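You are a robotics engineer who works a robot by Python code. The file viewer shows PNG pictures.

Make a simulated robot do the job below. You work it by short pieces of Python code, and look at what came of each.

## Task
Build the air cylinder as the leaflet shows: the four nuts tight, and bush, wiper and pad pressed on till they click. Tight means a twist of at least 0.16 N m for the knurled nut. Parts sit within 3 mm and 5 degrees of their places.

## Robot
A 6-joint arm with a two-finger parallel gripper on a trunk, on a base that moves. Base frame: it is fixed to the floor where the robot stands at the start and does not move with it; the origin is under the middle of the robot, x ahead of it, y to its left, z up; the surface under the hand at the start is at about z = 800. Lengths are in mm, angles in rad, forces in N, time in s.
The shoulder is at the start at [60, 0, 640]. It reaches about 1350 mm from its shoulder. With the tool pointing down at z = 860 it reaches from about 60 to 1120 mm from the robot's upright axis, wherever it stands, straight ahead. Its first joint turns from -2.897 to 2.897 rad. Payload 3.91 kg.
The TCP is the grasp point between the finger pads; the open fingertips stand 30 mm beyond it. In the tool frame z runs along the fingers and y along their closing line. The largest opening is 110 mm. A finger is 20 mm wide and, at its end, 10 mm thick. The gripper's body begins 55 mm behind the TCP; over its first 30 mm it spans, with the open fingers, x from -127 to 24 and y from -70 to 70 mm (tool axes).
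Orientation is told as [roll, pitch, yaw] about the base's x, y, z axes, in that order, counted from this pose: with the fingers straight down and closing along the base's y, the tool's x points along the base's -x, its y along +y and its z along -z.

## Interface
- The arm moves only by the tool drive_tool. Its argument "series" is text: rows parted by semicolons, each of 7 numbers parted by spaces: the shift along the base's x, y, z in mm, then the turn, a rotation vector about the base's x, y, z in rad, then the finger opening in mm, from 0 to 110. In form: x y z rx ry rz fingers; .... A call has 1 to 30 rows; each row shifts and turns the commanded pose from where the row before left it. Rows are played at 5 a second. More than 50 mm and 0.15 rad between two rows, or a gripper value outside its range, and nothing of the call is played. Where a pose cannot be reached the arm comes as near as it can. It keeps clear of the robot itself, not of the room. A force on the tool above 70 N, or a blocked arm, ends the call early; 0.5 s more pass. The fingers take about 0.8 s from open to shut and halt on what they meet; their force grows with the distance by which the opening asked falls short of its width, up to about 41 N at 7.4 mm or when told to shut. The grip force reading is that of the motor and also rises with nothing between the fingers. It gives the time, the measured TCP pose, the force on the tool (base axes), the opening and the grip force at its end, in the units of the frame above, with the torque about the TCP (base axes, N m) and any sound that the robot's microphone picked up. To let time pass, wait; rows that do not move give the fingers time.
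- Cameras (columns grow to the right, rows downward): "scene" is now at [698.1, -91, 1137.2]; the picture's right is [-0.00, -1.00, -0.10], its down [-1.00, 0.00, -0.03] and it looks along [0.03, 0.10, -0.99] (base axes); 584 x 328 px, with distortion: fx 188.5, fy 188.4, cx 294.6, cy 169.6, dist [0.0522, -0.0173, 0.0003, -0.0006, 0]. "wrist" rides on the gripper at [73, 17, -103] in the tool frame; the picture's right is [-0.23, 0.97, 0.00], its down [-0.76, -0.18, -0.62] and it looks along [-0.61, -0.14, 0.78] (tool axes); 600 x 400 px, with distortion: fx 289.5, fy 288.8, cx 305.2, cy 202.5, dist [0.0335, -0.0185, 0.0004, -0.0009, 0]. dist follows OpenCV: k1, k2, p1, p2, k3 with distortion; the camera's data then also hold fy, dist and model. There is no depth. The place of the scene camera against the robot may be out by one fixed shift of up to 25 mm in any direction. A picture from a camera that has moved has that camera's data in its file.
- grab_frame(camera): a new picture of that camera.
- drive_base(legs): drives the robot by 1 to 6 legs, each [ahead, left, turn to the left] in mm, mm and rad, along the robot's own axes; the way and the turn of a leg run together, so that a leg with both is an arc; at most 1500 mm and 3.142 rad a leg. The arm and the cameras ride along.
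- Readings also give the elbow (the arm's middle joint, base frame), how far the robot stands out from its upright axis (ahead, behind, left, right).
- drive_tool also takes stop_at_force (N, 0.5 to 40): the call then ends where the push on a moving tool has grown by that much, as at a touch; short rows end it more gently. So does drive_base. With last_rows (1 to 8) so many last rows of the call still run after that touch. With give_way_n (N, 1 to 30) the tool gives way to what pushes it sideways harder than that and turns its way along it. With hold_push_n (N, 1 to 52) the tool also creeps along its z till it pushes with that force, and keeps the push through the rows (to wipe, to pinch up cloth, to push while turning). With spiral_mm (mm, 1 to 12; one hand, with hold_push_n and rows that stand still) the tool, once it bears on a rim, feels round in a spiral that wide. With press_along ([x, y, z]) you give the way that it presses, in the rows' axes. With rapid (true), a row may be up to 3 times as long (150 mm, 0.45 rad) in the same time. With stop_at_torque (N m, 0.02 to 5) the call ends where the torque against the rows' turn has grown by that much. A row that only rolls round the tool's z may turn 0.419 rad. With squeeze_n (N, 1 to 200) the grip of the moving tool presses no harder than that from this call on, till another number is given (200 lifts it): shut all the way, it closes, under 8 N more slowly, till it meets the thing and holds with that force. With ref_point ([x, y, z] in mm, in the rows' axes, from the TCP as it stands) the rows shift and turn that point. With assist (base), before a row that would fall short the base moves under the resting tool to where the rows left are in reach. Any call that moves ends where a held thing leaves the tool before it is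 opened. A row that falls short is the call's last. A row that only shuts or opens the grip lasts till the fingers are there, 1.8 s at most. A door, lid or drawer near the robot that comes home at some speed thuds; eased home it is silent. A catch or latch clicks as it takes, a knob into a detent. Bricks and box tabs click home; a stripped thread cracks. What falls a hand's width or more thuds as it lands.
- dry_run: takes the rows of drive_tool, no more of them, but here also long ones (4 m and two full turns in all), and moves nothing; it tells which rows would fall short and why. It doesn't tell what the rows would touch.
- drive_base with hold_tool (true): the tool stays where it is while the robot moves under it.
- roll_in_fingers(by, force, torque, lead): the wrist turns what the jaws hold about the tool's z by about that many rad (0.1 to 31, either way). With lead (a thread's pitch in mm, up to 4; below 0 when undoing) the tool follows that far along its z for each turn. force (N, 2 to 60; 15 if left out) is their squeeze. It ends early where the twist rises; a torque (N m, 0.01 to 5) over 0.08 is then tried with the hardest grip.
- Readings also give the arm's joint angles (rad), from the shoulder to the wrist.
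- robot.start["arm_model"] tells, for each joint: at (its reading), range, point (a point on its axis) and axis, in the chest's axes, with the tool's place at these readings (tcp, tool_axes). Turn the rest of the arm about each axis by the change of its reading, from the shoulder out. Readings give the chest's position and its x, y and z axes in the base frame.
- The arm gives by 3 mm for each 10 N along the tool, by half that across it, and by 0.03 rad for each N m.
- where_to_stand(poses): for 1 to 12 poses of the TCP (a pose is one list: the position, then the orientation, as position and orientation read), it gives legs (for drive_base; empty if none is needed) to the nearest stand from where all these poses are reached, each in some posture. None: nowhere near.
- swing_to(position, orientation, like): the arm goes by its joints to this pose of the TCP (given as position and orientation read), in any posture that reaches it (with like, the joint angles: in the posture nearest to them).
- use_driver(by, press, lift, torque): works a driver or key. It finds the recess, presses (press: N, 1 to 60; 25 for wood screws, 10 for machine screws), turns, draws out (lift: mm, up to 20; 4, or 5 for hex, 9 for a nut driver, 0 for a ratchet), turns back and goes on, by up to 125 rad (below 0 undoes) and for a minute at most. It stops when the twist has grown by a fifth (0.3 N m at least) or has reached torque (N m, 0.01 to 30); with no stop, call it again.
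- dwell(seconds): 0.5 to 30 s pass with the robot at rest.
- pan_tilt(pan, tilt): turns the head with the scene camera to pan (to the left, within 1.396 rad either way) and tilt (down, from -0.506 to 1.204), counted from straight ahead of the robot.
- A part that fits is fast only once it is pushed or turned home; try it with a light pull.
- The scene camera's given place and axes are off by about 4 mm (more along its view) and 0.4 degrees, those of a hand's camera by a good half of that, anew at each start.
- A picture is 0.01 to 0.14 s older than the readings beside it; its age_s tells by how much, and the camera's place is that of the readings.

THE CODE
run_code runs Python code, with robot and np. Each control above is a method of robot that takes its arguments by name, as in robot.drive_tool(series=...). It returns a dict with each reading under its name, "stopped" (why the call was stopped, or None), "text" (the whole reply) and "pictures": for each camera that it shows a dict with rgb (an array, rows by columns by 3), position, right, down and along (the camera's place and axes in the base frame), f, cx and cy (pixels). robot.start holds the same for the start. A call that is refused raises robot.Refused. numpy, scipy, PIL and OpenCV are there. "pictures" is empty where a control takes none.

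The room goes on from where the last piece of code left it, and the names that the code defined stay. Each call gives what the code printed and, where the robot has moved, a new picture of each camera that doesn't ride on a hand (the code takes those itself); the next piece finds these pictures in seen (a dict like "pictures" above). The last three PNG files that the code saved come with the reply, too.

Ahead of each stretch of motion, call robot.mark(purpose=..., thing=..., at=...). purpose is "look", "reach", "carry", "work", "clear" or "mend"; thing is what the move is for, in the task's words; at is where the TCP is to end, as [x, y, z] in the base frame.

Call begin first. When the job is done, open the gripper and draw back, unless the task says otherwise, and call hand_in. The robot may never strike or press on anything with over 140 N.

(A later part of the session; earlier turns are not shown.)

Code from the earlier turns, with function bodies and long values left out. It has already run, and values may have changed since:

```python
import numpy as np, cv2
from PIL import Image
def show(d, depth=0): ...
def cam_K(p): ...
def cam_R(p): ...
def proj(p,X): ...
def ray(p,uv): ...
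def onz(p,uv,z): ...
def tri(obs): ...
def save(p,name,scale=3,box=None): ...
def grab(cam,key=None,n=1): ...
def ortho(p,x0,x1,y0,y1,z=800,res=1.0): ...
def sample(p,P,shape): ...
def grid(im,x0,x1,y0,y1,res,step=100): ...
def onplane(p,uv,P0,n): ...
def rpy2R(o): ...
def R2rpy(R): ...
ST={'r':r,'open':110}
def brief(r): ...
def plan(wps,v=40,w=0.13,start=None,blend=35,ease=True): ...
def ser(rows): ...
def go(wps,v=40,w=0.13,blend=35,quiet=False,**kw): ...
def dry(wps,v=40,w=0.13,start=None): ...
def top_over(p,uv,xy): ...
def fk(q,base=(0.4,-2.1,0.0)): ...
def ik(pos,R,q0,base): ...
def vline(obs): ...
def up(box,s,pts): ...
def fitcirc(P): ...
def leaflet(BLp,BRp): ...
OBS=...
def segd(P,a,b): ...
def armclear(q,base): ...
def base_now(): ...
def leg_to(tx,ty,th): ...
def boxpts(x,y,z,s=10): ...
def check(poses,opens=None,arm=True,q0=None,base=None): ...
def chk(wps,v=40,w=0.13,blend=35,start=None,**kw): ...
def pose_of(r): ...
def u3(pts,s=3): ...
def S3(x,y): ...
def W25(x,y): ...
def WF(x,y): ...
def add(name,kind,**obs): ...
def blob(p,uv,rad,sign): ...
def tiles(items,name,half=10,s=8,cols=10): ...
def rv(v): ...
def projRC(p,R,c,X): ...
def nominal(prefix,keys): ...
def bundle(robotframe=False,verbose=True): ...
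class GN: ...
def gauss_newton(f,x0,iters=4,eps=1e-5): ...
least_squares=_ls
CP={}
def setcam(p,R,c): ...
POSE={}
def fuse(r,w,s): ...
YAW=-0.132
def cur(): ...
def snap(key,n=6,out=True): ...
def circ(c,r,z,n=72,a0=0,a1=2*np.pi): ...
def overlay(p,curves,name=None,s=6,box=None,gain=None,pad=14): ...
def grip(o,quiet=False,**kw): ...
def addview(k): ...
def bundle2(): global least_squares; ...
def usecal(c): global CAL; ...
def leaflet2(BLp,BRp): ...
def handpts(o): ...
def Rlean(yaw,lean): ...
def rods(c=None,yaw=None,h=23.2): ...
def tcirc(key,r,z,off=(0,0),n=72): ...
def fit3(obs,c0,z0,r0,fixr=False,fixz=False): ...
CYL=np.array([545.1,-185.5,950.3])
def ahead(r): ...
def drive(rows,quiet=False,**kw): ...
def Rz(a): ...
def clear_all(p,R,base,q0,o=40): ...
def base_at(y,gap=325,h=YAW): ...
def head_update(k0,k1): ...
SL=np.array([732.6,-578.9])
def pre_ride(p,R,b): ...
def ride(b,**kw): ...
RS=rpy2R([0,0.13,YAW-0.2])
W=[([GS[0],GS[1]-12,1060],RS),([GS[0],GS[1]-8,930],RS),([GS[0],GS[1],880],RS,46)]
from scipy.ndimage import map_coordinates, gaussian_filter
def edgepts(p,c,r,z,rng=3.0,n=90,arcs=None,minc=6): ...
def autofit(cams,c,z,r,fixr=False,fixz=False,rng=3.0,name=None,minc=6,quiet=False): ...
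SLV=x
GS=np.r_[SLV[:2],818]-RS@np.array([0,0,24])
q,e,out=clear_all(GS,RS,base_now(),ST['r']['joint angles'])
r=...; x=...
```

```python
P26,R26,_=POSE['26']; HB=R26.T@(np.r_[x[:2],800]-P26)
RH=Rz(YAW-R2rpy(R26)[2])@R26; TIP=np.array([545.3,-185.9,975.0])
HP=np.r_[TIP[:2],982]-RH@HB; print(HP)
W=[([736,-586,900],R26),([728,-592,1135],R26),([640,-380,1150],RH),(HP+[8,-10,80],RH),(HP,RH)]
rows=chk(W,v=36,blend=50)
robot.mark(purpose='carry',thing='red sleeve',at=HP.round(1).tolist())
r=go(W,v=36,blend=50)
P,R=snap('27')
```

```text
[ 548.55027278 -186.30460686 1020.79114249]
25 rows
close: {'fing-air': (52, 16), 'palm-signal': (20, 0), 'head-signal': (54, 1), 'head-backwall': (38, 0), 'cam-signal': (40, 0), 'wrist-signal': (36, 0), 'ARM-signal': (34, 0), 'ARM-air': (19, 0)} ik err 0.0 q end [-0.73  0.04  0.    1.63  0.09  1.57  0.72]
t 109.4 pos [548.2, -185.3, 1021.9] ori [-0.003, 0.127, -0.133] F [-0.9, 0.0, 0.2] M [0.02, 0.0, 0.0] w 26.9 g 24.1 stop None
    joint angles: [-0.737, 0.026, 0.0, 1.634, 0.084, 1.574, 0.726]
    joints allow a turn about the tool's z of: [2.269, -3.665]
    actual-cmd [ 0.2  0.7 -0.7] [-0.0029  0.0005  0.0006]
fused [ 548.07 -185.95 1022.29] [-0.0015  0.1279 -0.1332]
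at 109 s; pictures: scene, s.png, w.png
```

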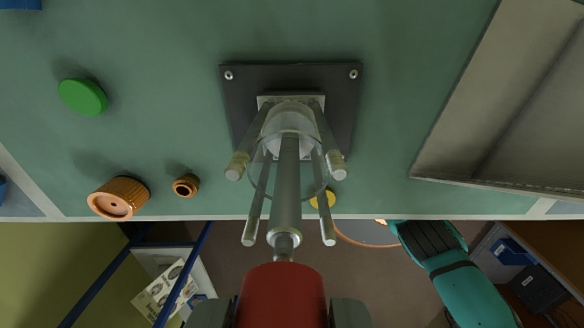

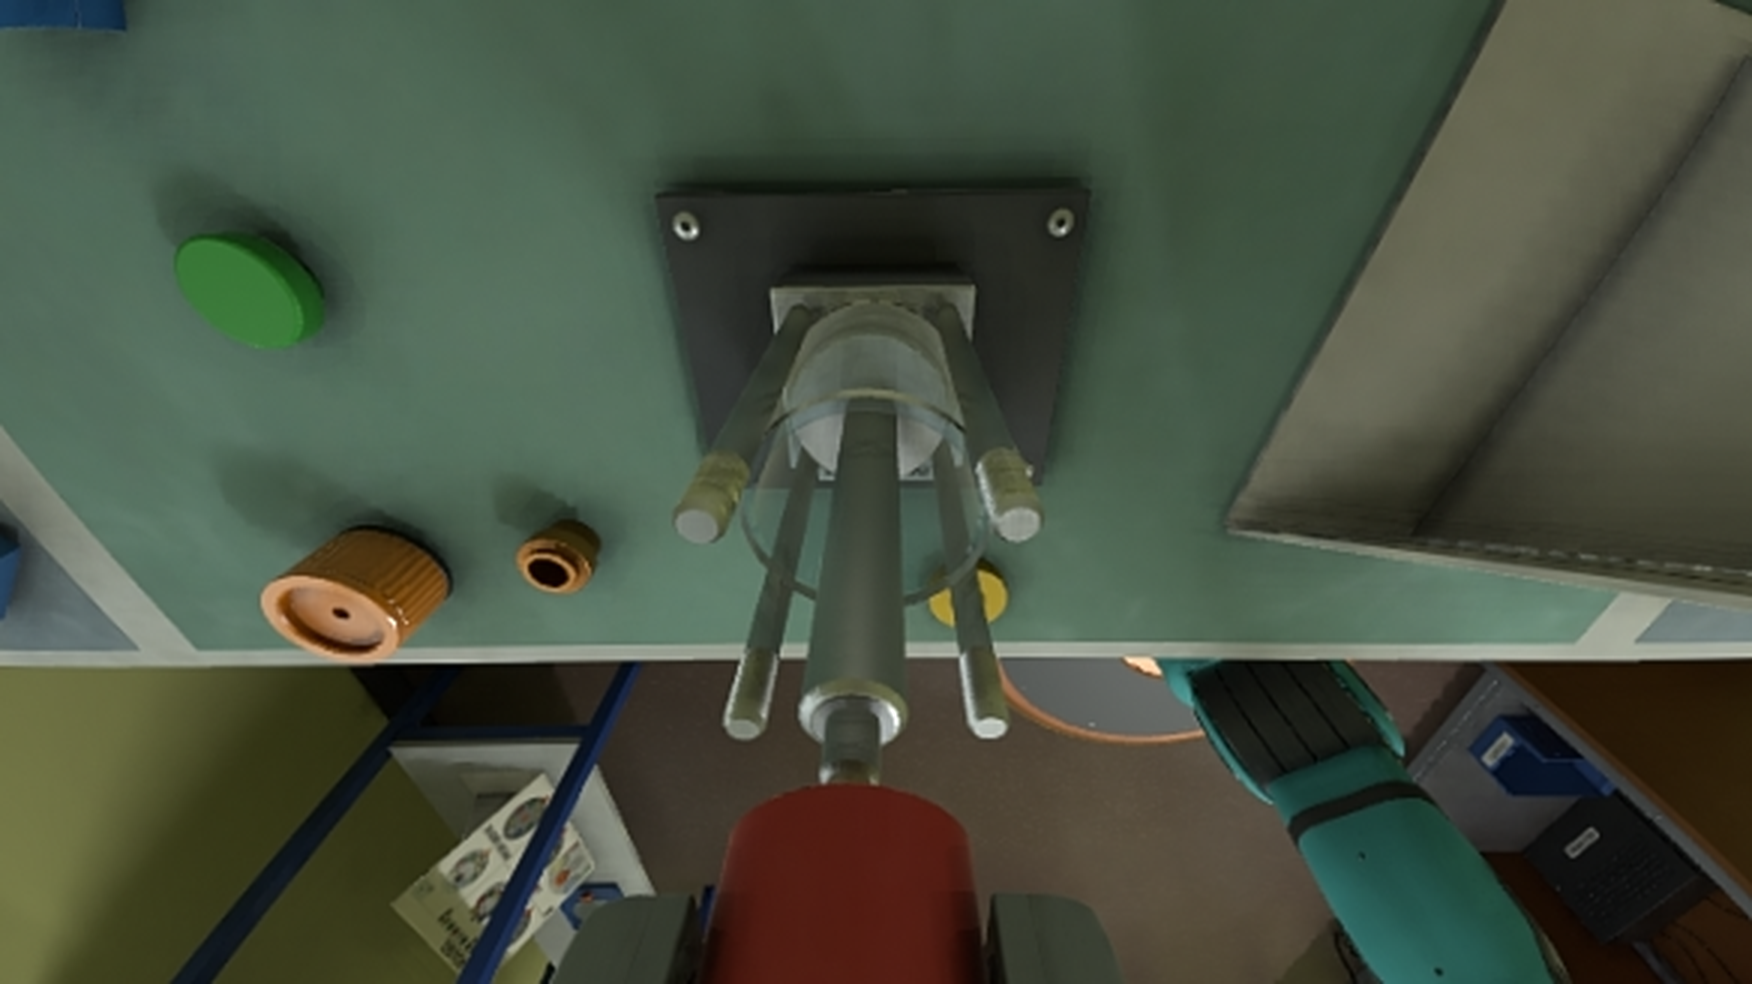

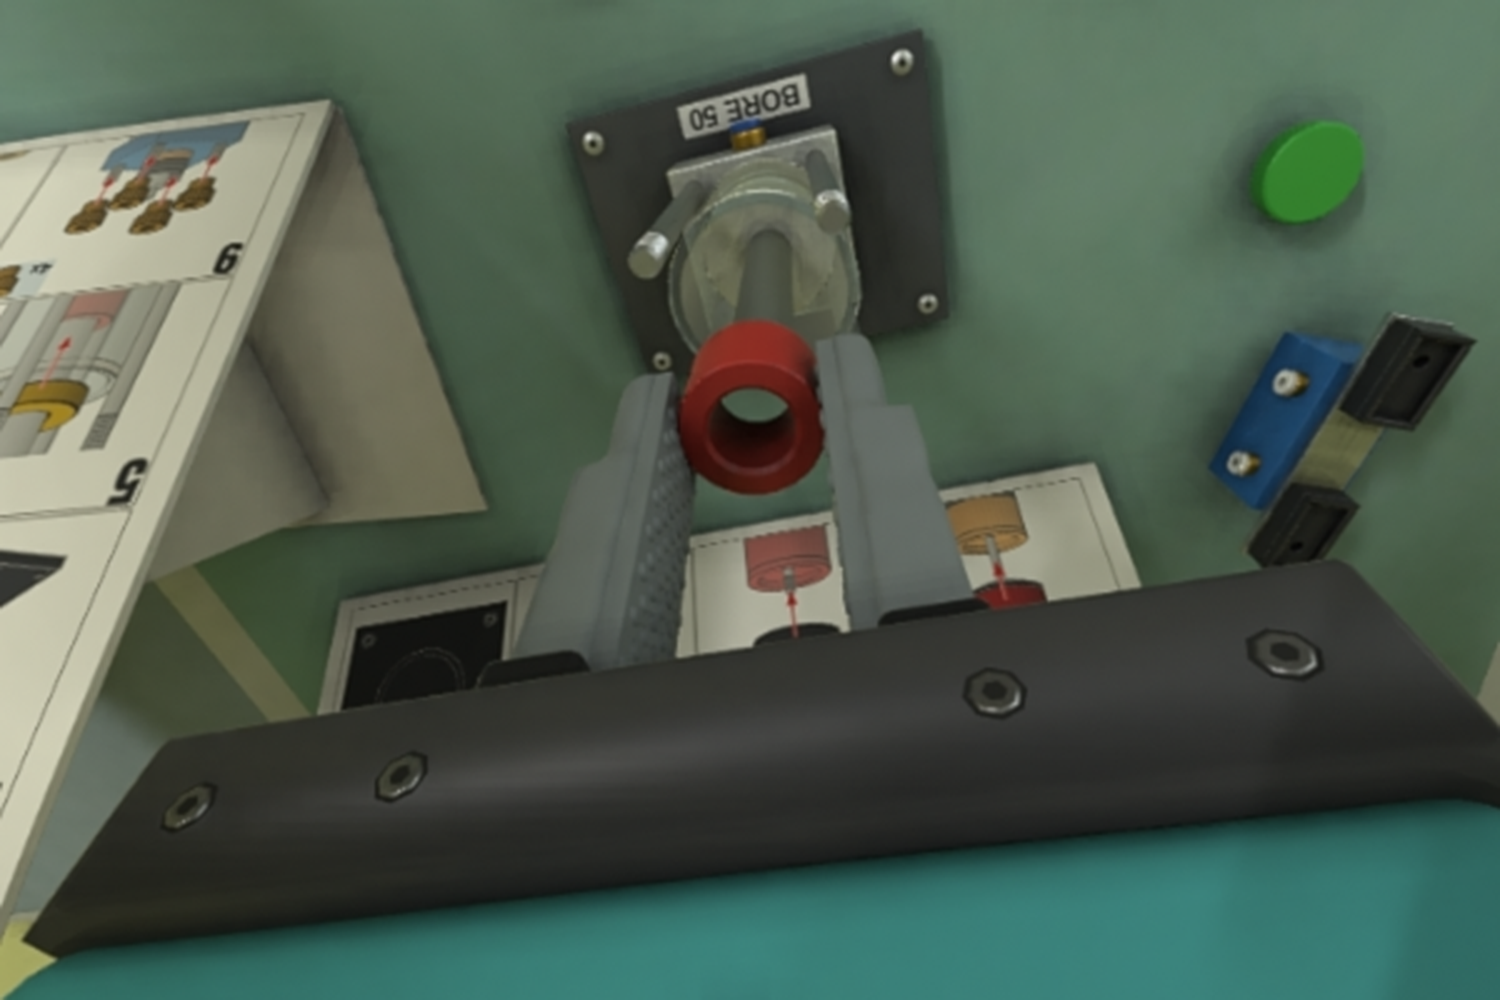

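```python
print(np.array(rods()).round(2).tolist())
print(tri([(CP['s27'],S3(744,728)),(CP['w27'],W25(833,213))]),tri([(CP['s27'],S3(989,727)),(CP['w27'],W25(645,262))]))
print(onz(CP['s27'],u3([[697,527],[1019,524]]),950.3))
sh=autofit([('s27',[(330,210)])],TIP,964.5,8,fixr=True,name='a.png')
sl=autofit([('w27',[(60,120),(220,320)])],(P+R@HB)[:2],(P+R@HB)[2]+23.3,13.9,fixr=True,fixz=True)
sb=autofit([('s27',[(20,160)]),('w27',[(30,150)])],(P+R@HB)[:2],(P+R@HB)[2]+0.5,13.9,fixr=True,name='b.png'); print(P+R@HB)
```

```text
[[571.15, -165.56], [565.04, -211.55], [525.16, -159.45], [519.05, -205.44]]
(array([ 524.13513689, -159.58855457,  949.2415204 ]), [0.16, 0.16]) (array([ 518.91316501, -205.53588808,  949.88613082]), [0.01, 0.01])
[[ 570.96082106 -165.6530377   950.3       ]
 [ 565.06962738 -211.75573038  950.3       ]]
fit [ 543.16 -184.35  963.35    8.  ] med 0.06 [59]
fit [ 544.86 -185.64 1006.79   13.9 ] med 0.04 [28]
fit [ 545.   -185.54  983.73   13.9 ] med 0.07 [27, 29]
[ 544.90223694 -185.53605779  983.49089257]
at 109 s; pictures: a.png, b.png
```

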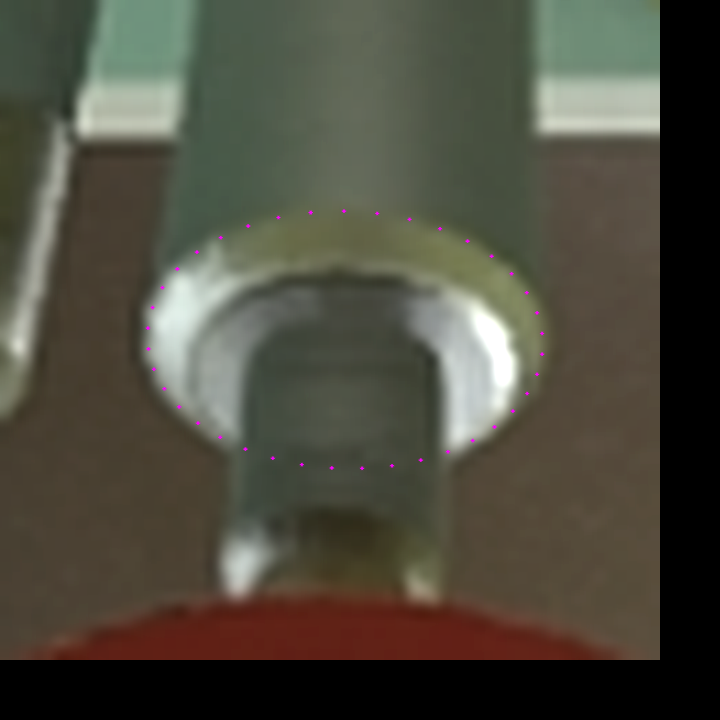

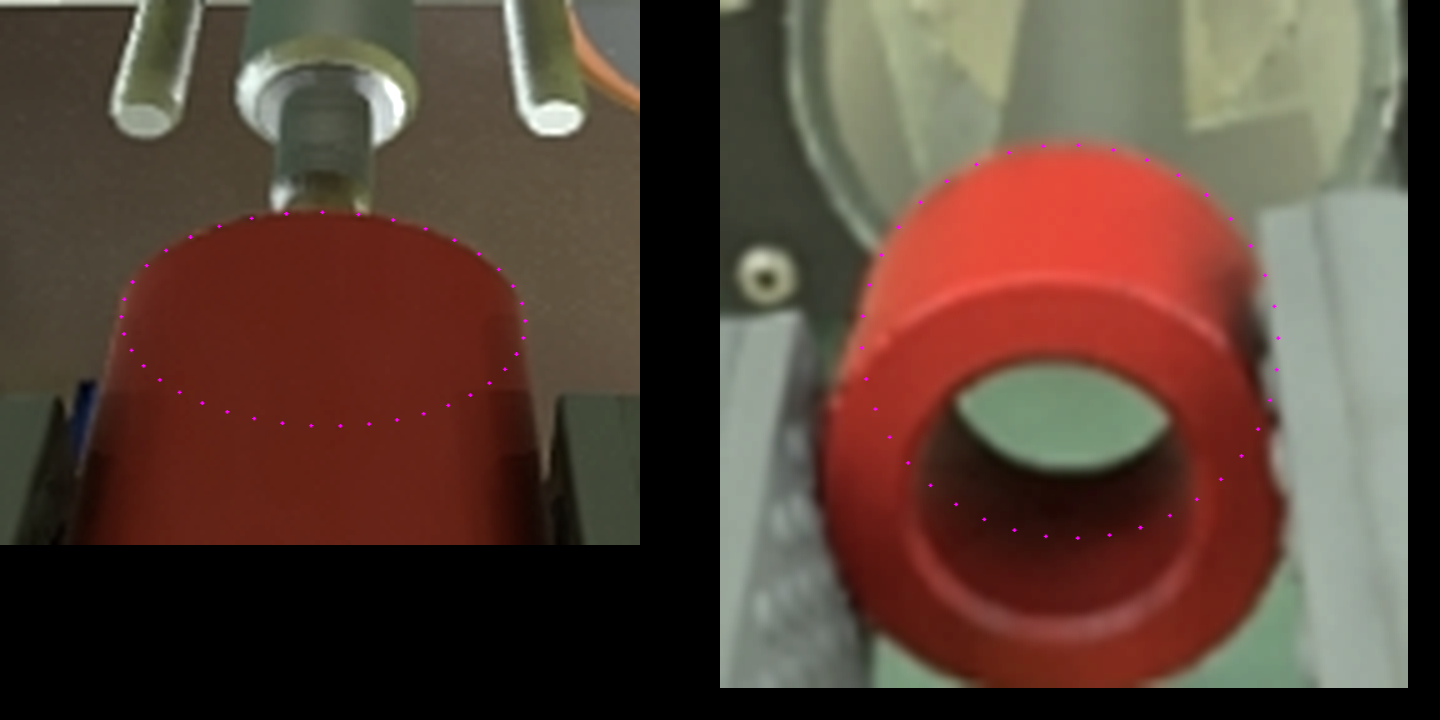

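```python
def cyl_edges(p,c,r,zs,rng=3.0,minc=5):
    """silhouette points of an upright cylinder; returns picture points and side"""
    o=np.array(p['position']); d=np.array(c[:2])-o[:2]; D=np.linalg.norm(d); d/=D; n=np.array([-d[1],d[0]]); out=[]
    im=gaussian_filter(p['rgb'].astype(float),(0.6,0.6,0)); s=np.arange(-rng-1,rng+1.01,0.25)
    for side in (1,-1):
        q=np.array(c[:2])+r*(side*n*np.sqrt(1-(r/D)**2)-d*r/D)
        for z in zs:
            uv=proj(p,[[q[0],q[1],z],[q[0],q[1],z+1]]); t=uv[1]-uv[0]; t/=np.linalg.norm(t); nn=np.array([t[1],-t[0]]); Q=uv[0]+s[:,None]*nn
            pr=np.array([map_coordinates(im[:,:,k],[Q[:,1],Q[:,0]],order=1) for k in range(3)]).T
            g=np.linalg.norm(pr[4:]-pr[:-4],axis=1); ss=s[2:-2]; j=np.argmax(g)
            if g[j]<minc or j==0 or j==len(g)-1: continue
            lo,hi=max(0,j-3),min(len(g),j+4); w=np.clip(g[lo:hi]-0.6*g[j],0,None); e=uv[0]+nn*(w@ss[lo:hi])/w.sum()
            v=ray(p,e)[0][:2]; v/=np.linalg.norm(v); out.append((side,z,(v@n)/(v@d)*D))
    A=np.array(out); return A,n
for k,zs in (('w27',np.arange(860,945,6)),('s27',np.arange(870,960,6))):
    A,n=cyl_edges(CP[k],[544.5,-185.5],8,zs); print(k,n.round(2),'L',A[A[:,0]==1][:,2].round(1),'R',A[A[:,0]==-1][:,2].round(1))
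overlay(CP['w27'],[circ([544.5,-185.5],8,z,30) for z in (856,900,940)],'a.png',None);
```

```text
w27 [0.43 0.9 ] L [8.9 8.6 8.6 8.6 8.6 8.5 8.5 8.5 8.5 8.5 8.5 8.6 8.8 8.5] R [ -8.6  -9.6 -10.3 -10.4  -7.4  -7.6  -7.5  -7.5  -7.6  -7.5  -7.6  -7.4
  -7.3  -7.4  -7.2]
s27 [-0.19 -0.98] L [7.  6.9 6.9 7.  7.2 7.3 7.2 7.1 7.  7.  7.  7.  7.1 7.2 7.1] R [-8.7 -9.  -8.7 -9.  -8.8 -9.  -8.9 -8.7 -8.7 -8.8 -8.8 -8.8 -9.2 -8.8
 -8.8]
a.png box (278, 76, 330, 153) s 14
at 109 s; pictures: a.png
```

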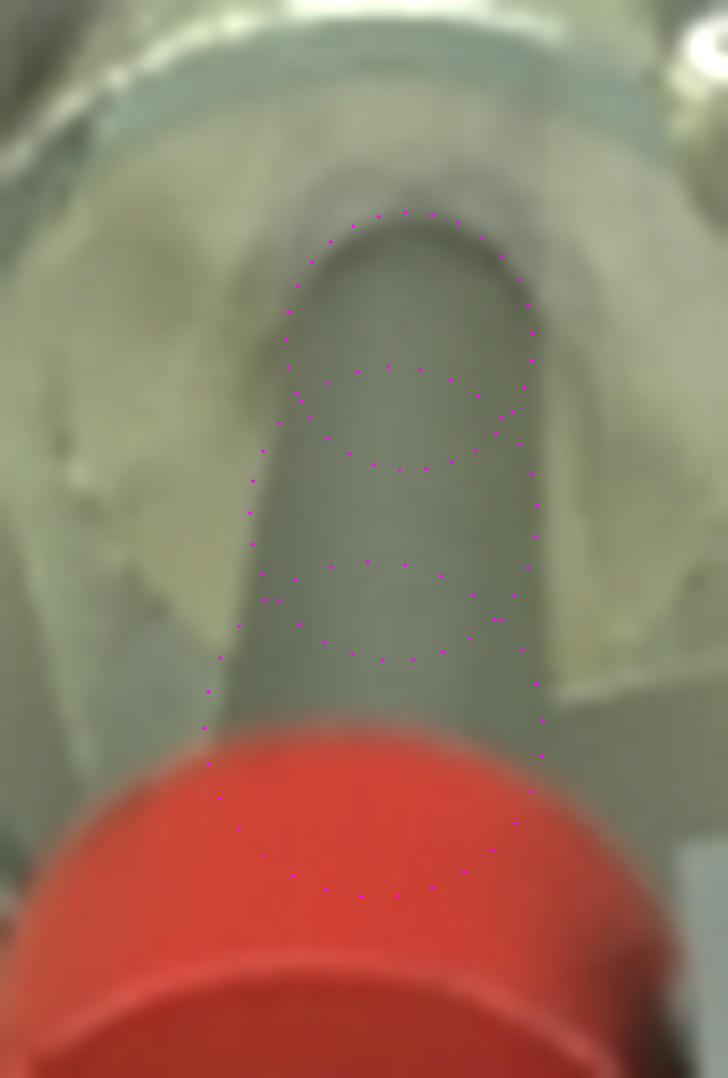

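```python
T=P+np.array([-0.6,0.9,0]); robot.mark(purpose='carry',thing='red sleeve',at=[round(T[0],1),round(T[1],1),950])
r=go([([T[0],T[1],1012],RH),([T[0],T[1],950.5],RH)],v=6,blend=3,stop_at_force=6)
P,R=snap('28')
```

```text
t 111.2 pos [547.9, -187.1, 1003.8] ori [-0.004, 0.127, -0.133] F [0.3, -0.8, -0.1] M [0.02, 0.0, 0.0] w 26.9 g 24.6 stop stopped in row 6: the force on the tool changed by as much as was asked; the commanded pose now lies on the row's line, as far along as the tool got
    joint angles: [-0.737, 0.028, 0.0, 1.667, 0.084, 1.541, 0.723]
    joints allow a turn about the tool's z of: [2.269, -3.665]
    stopped in row 6: the force on the tool changed by as much as was asked; the commanded pose now lies on the row's line, as far along as the tool got
fused [ 548.32 -186.28 1003.79] [-0.0025  0.129  -0.1331]
at 111 s; pictures: scene, s.png, w.png
```

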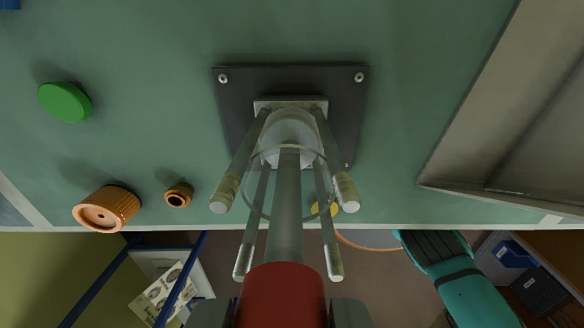

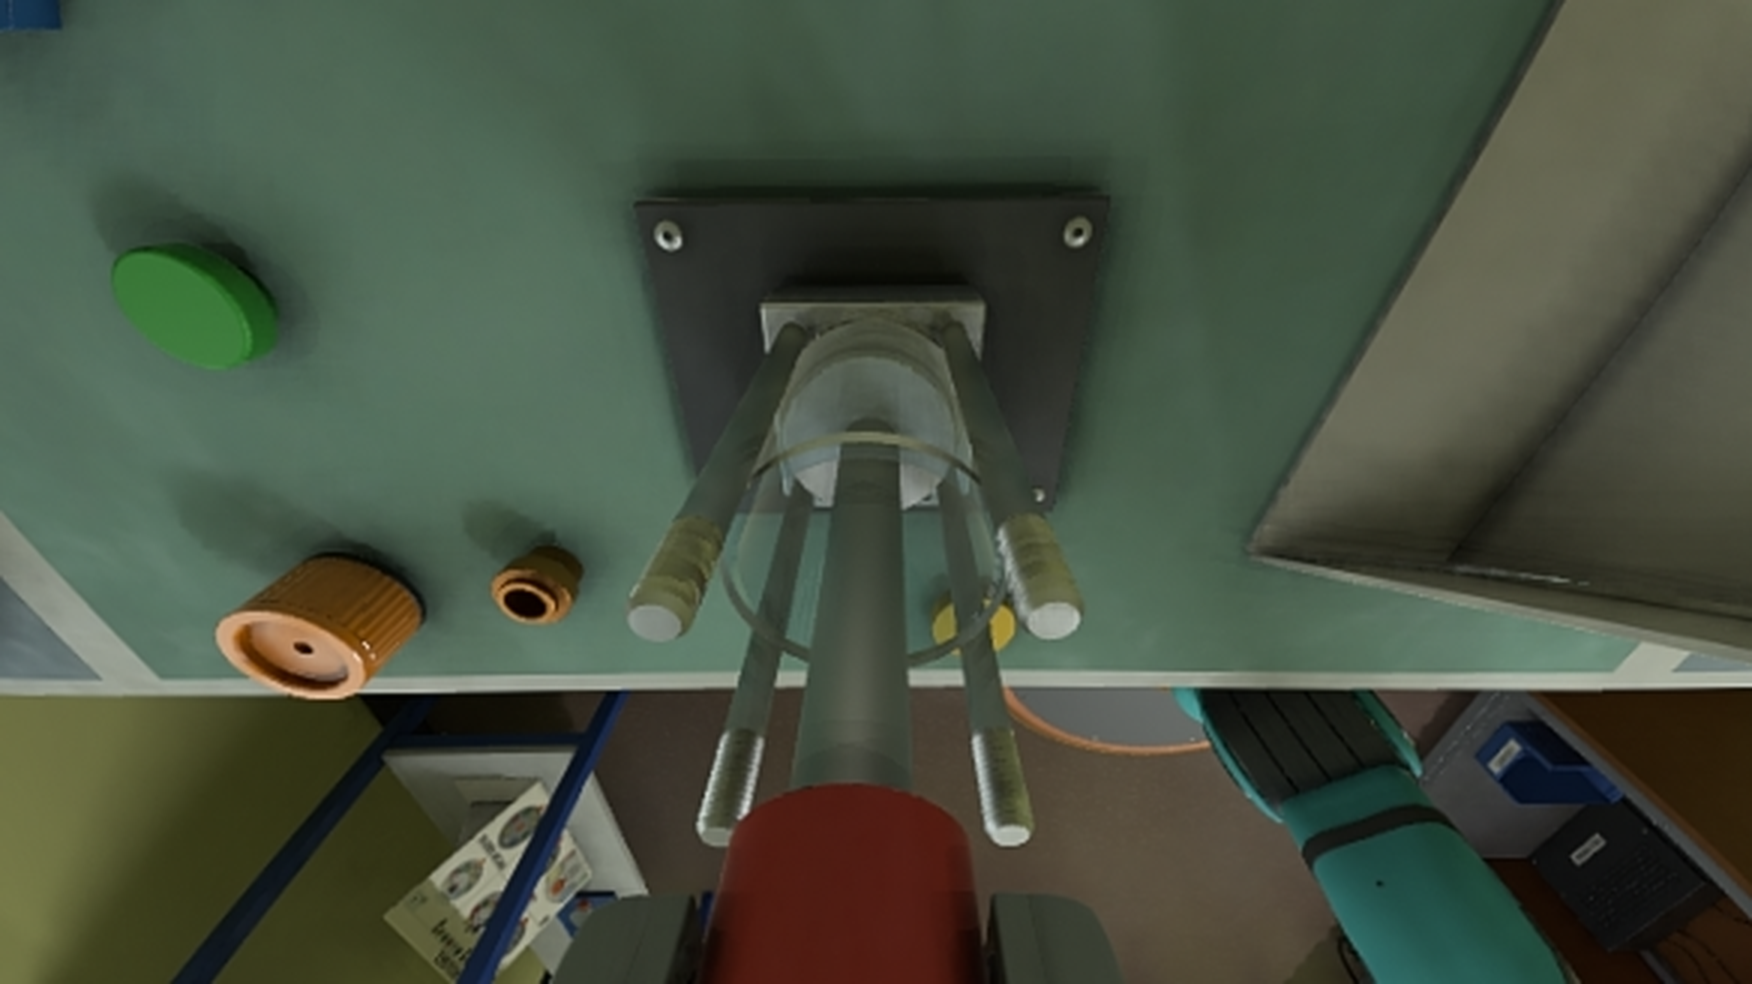

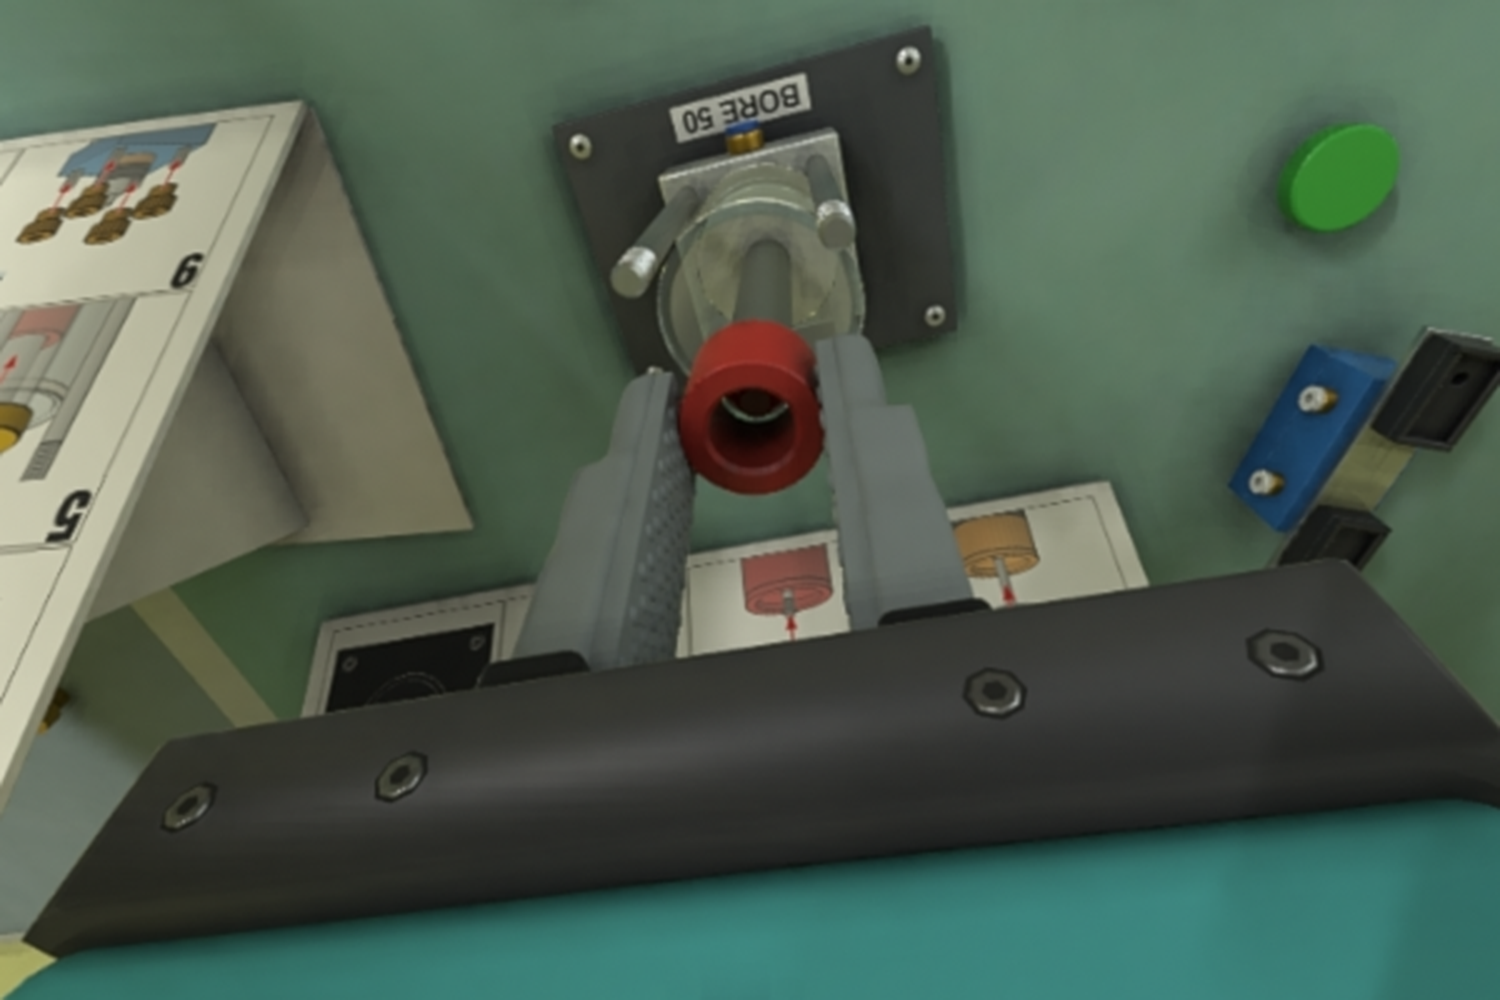

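```python
def rod_xy(key,c,zw,zs,r=8):
    A_=[];b_=[]
    for k,z in (('w'+key,zw),('s'+key,zs)):
        A,n=cyl_edges(CP[k],c,r,z); L=np.median(A[A[:,0]==1][:,2]); R_=np.median(A[A[:,0]==-1][:,2]); print('  ',k,n.round(2),round(L,2),round(R_,2)); A_.append(n); b_.append((L+R_)/2)
    return np.array(c[:2])+np.linalg.lstsq(np.array(A_+[[0.15,0],[0,0.15]]),np.array(b_+[0,0]),rcond=None)[0]
print(rod_xy('28',[544.8,-185.5],np.arange(890,935,4),np.arange(915,958,4)))
sb=autofit([('s28',[(20,160)]),('w28',[(30,150)])],(P+R@HB)[:2],(P+R@HB)[2]+0.5,13.9,fixr=True); print(P+R@HB)
print(tri([(CP['s28'],S3(1009,834)),(CP['w28'],W25(628,281))]),onz(CP['s28'],u3([[657,622],[1054,620]]),950.3))
overlay(CP['w28'],[circ(sb,r_,z,30) for r_,z in ((6.5,966),(4,966),(8.3,965))],'a.png',None);
```

```text
w28 [0.43 0.9 ] 7.79 -8.32
   s28 [-0.2  -0.98] 7.81 -8.01
[ 543.96185413 -185.3080793 ]
fit [ 545.22 -185.87  965.19   13.9 ] med 0.1 [27, 29]
[ 545.1089096  -185.90487317  965.0004425 ]
(array([ 518.6510021 , -206.2012866 ,  950.60830394]), [0.12, 0.12]) [[ 570.37228186 -166.3712152   950.3       ]
 [ 564.18917193 -212.54031175  950.3       ]]
a.png box (272, 124, 331, 181) s 14
at 111 s; pictures: a.png
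```

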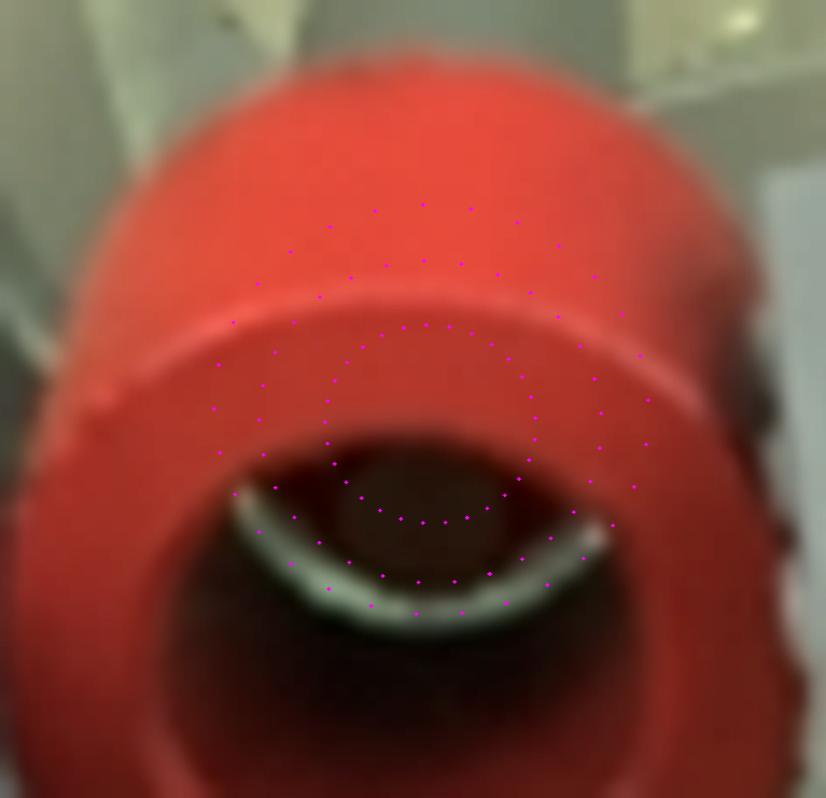

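```python
rows=[[-1.2,0.6,0,0,0,0,0],[0,0,-2,0,0,0,0],[0,0,-3,0,0,0,0]]+[[0,0,-6,0,0,0,0]]*8
r=drive(rows,stop_at_force=8)
P,R=snap('29')
```

```text
t 114.9 pos [546.9, -186.0, 949.5] ori [-0.003, 0.127, -0.133] F [0.6, 0.8, 1.0] M [-0.01, -0.03, 0.05] w 26.9 g 23.9 stop None
    joint angles: [-0.74, 0.033, 0.0, 1.761, 0.084, 1.442, 0.717]
    joints allow a turn about the tool's z of: [2.269, -3.665]
    actual-cmd [-0.2 -0.3 -1.3] [-0.0007 -0.0019  0.0002]
fused [ 546.23 -186.38  950.02] [-0.0006  0.1274 -0.1325]
at 115 s; pictures: scene, s.png, w.png
```

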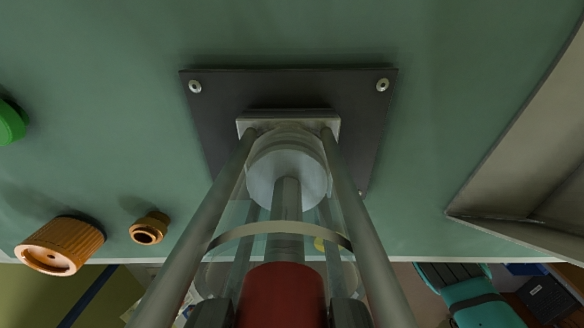

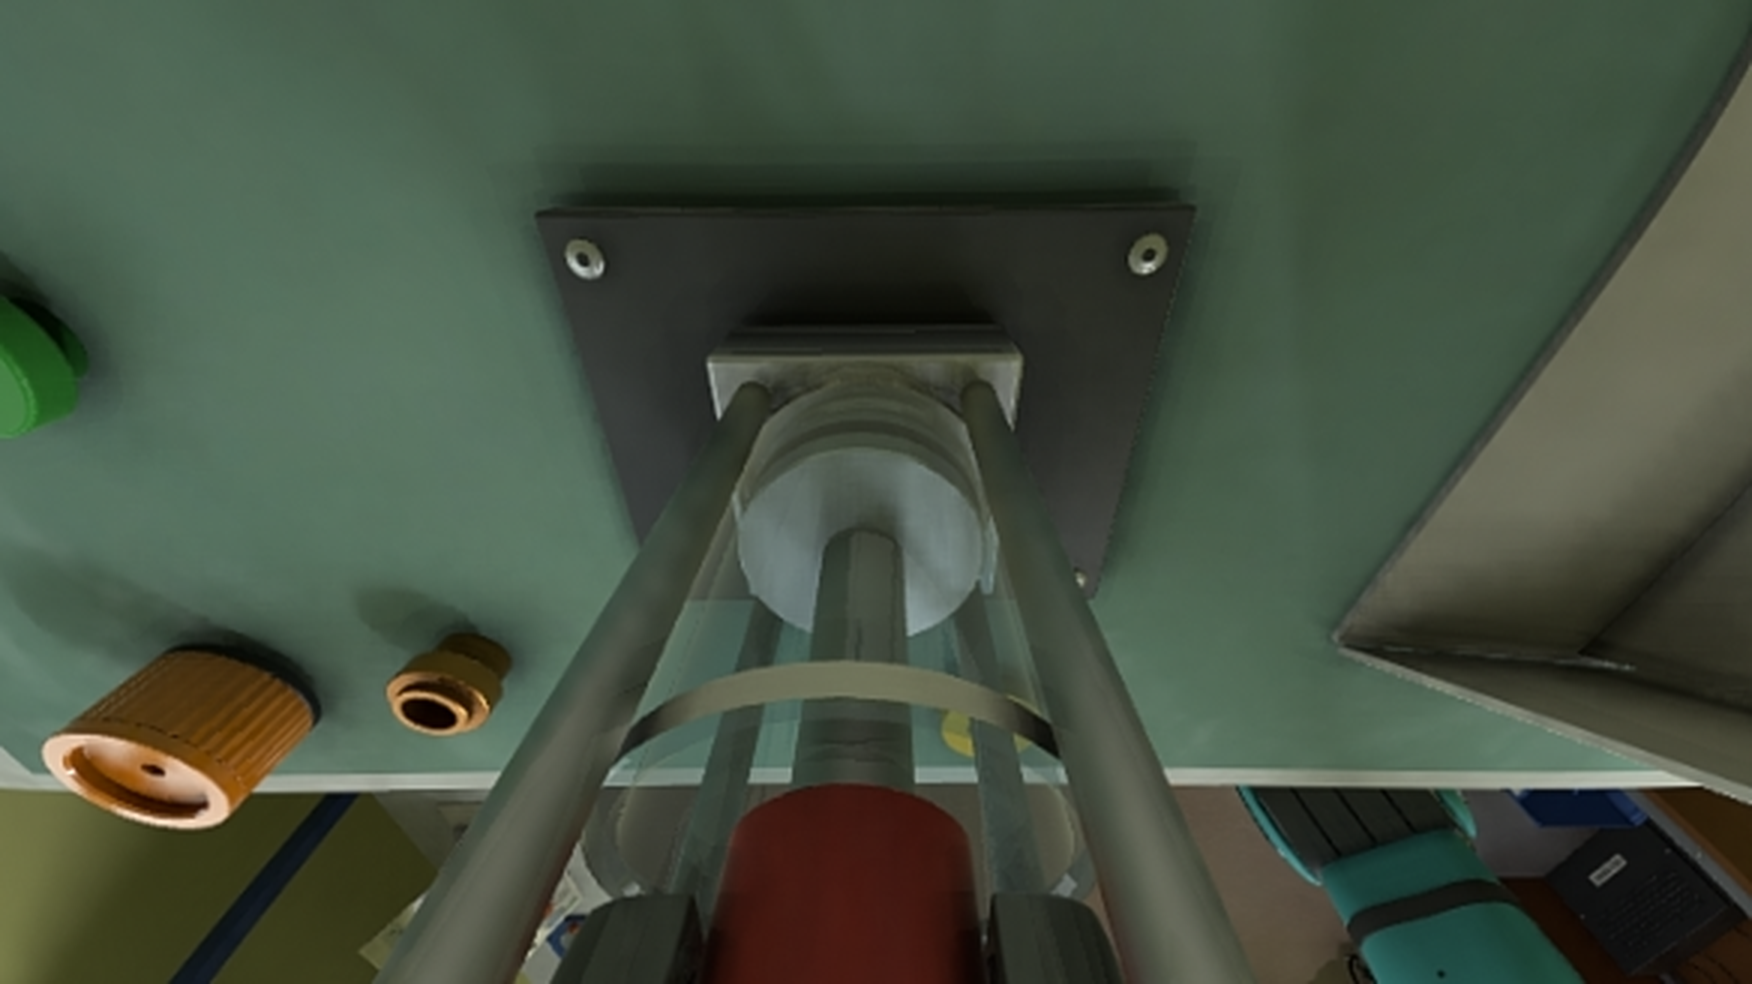

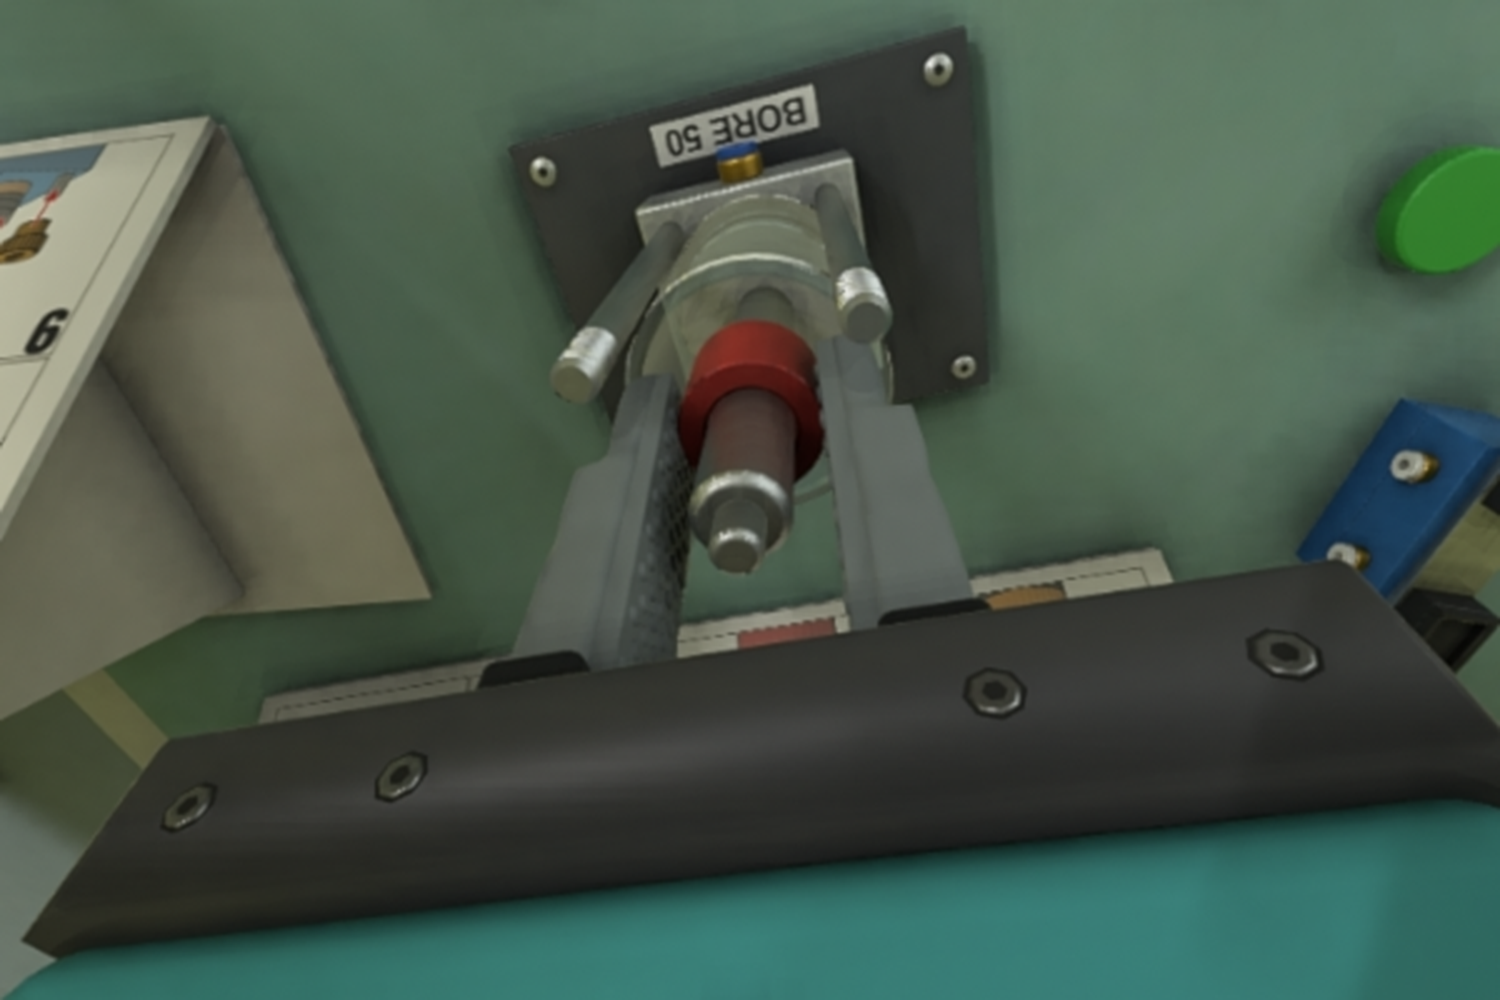

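```python
OBS['cyl']=np.array([[c[0],c[1],z] for c in rods()+[CYL[:2]] for z in range(835,951 if c is not CYL[:2] else 976,5)]+[[CYL[0],CYL[1],z] for z in range(950,976,5)])
robot.mark(purpose='clear',thing='red sleeve',at=[546,-186,1030])
r=grip(37)
RING=np.array([421.4,-213.9]); RR=rpy2R([0,0,YAW+np.pi/2])
W=[([546.5,-186,1025],None,40),([500,-198,1050],rpy2R([0,0.06,YAW+0.6]),46),([RING[0],RING[1],1010],rpy2R([0,0,YAW+1.45]),54),([RING[0],RING[1],865],RR,54)]
rows=chk(W,v=34,w=0.14,blend=25)
P,R=snap('30')
```

```text
t 115.4 pos [546.8, -186.1, 950.0] ori [-0.004, 0.127, -0.133] F [0.4, -0.4, -0.5] M [0.01, -0.02, 0.0] w 36.7 g 0.0 stop None
    mean force: [0.43, 0.07, -0.38]
    joint angles: [-0.74, 0.033, 0.0, 1.759, 0.084, 1.443, 0.717]
    joints allow a turn about the tool's z of: [2.269, -3.665]
    actual-cmd [-0.3 -0.4 -0.8] [-0.0017 -0.0018  0.0003]
19 rows
close: {'fing-cyl': (11, 0), 'palm-cyl': (33, 16), 'head-cyl': (49, 0), 'wrist-cyl': (55, 18)} ik err 0.0 q end [-0.87 -0.15  0.    2.11  0.    1.19 -0.71]
fused [ 546.25 -186.15  950.06] [-0.0024  0.1283 -0.1334]
at 115 s; pictures: scene, s.png, w.png
```

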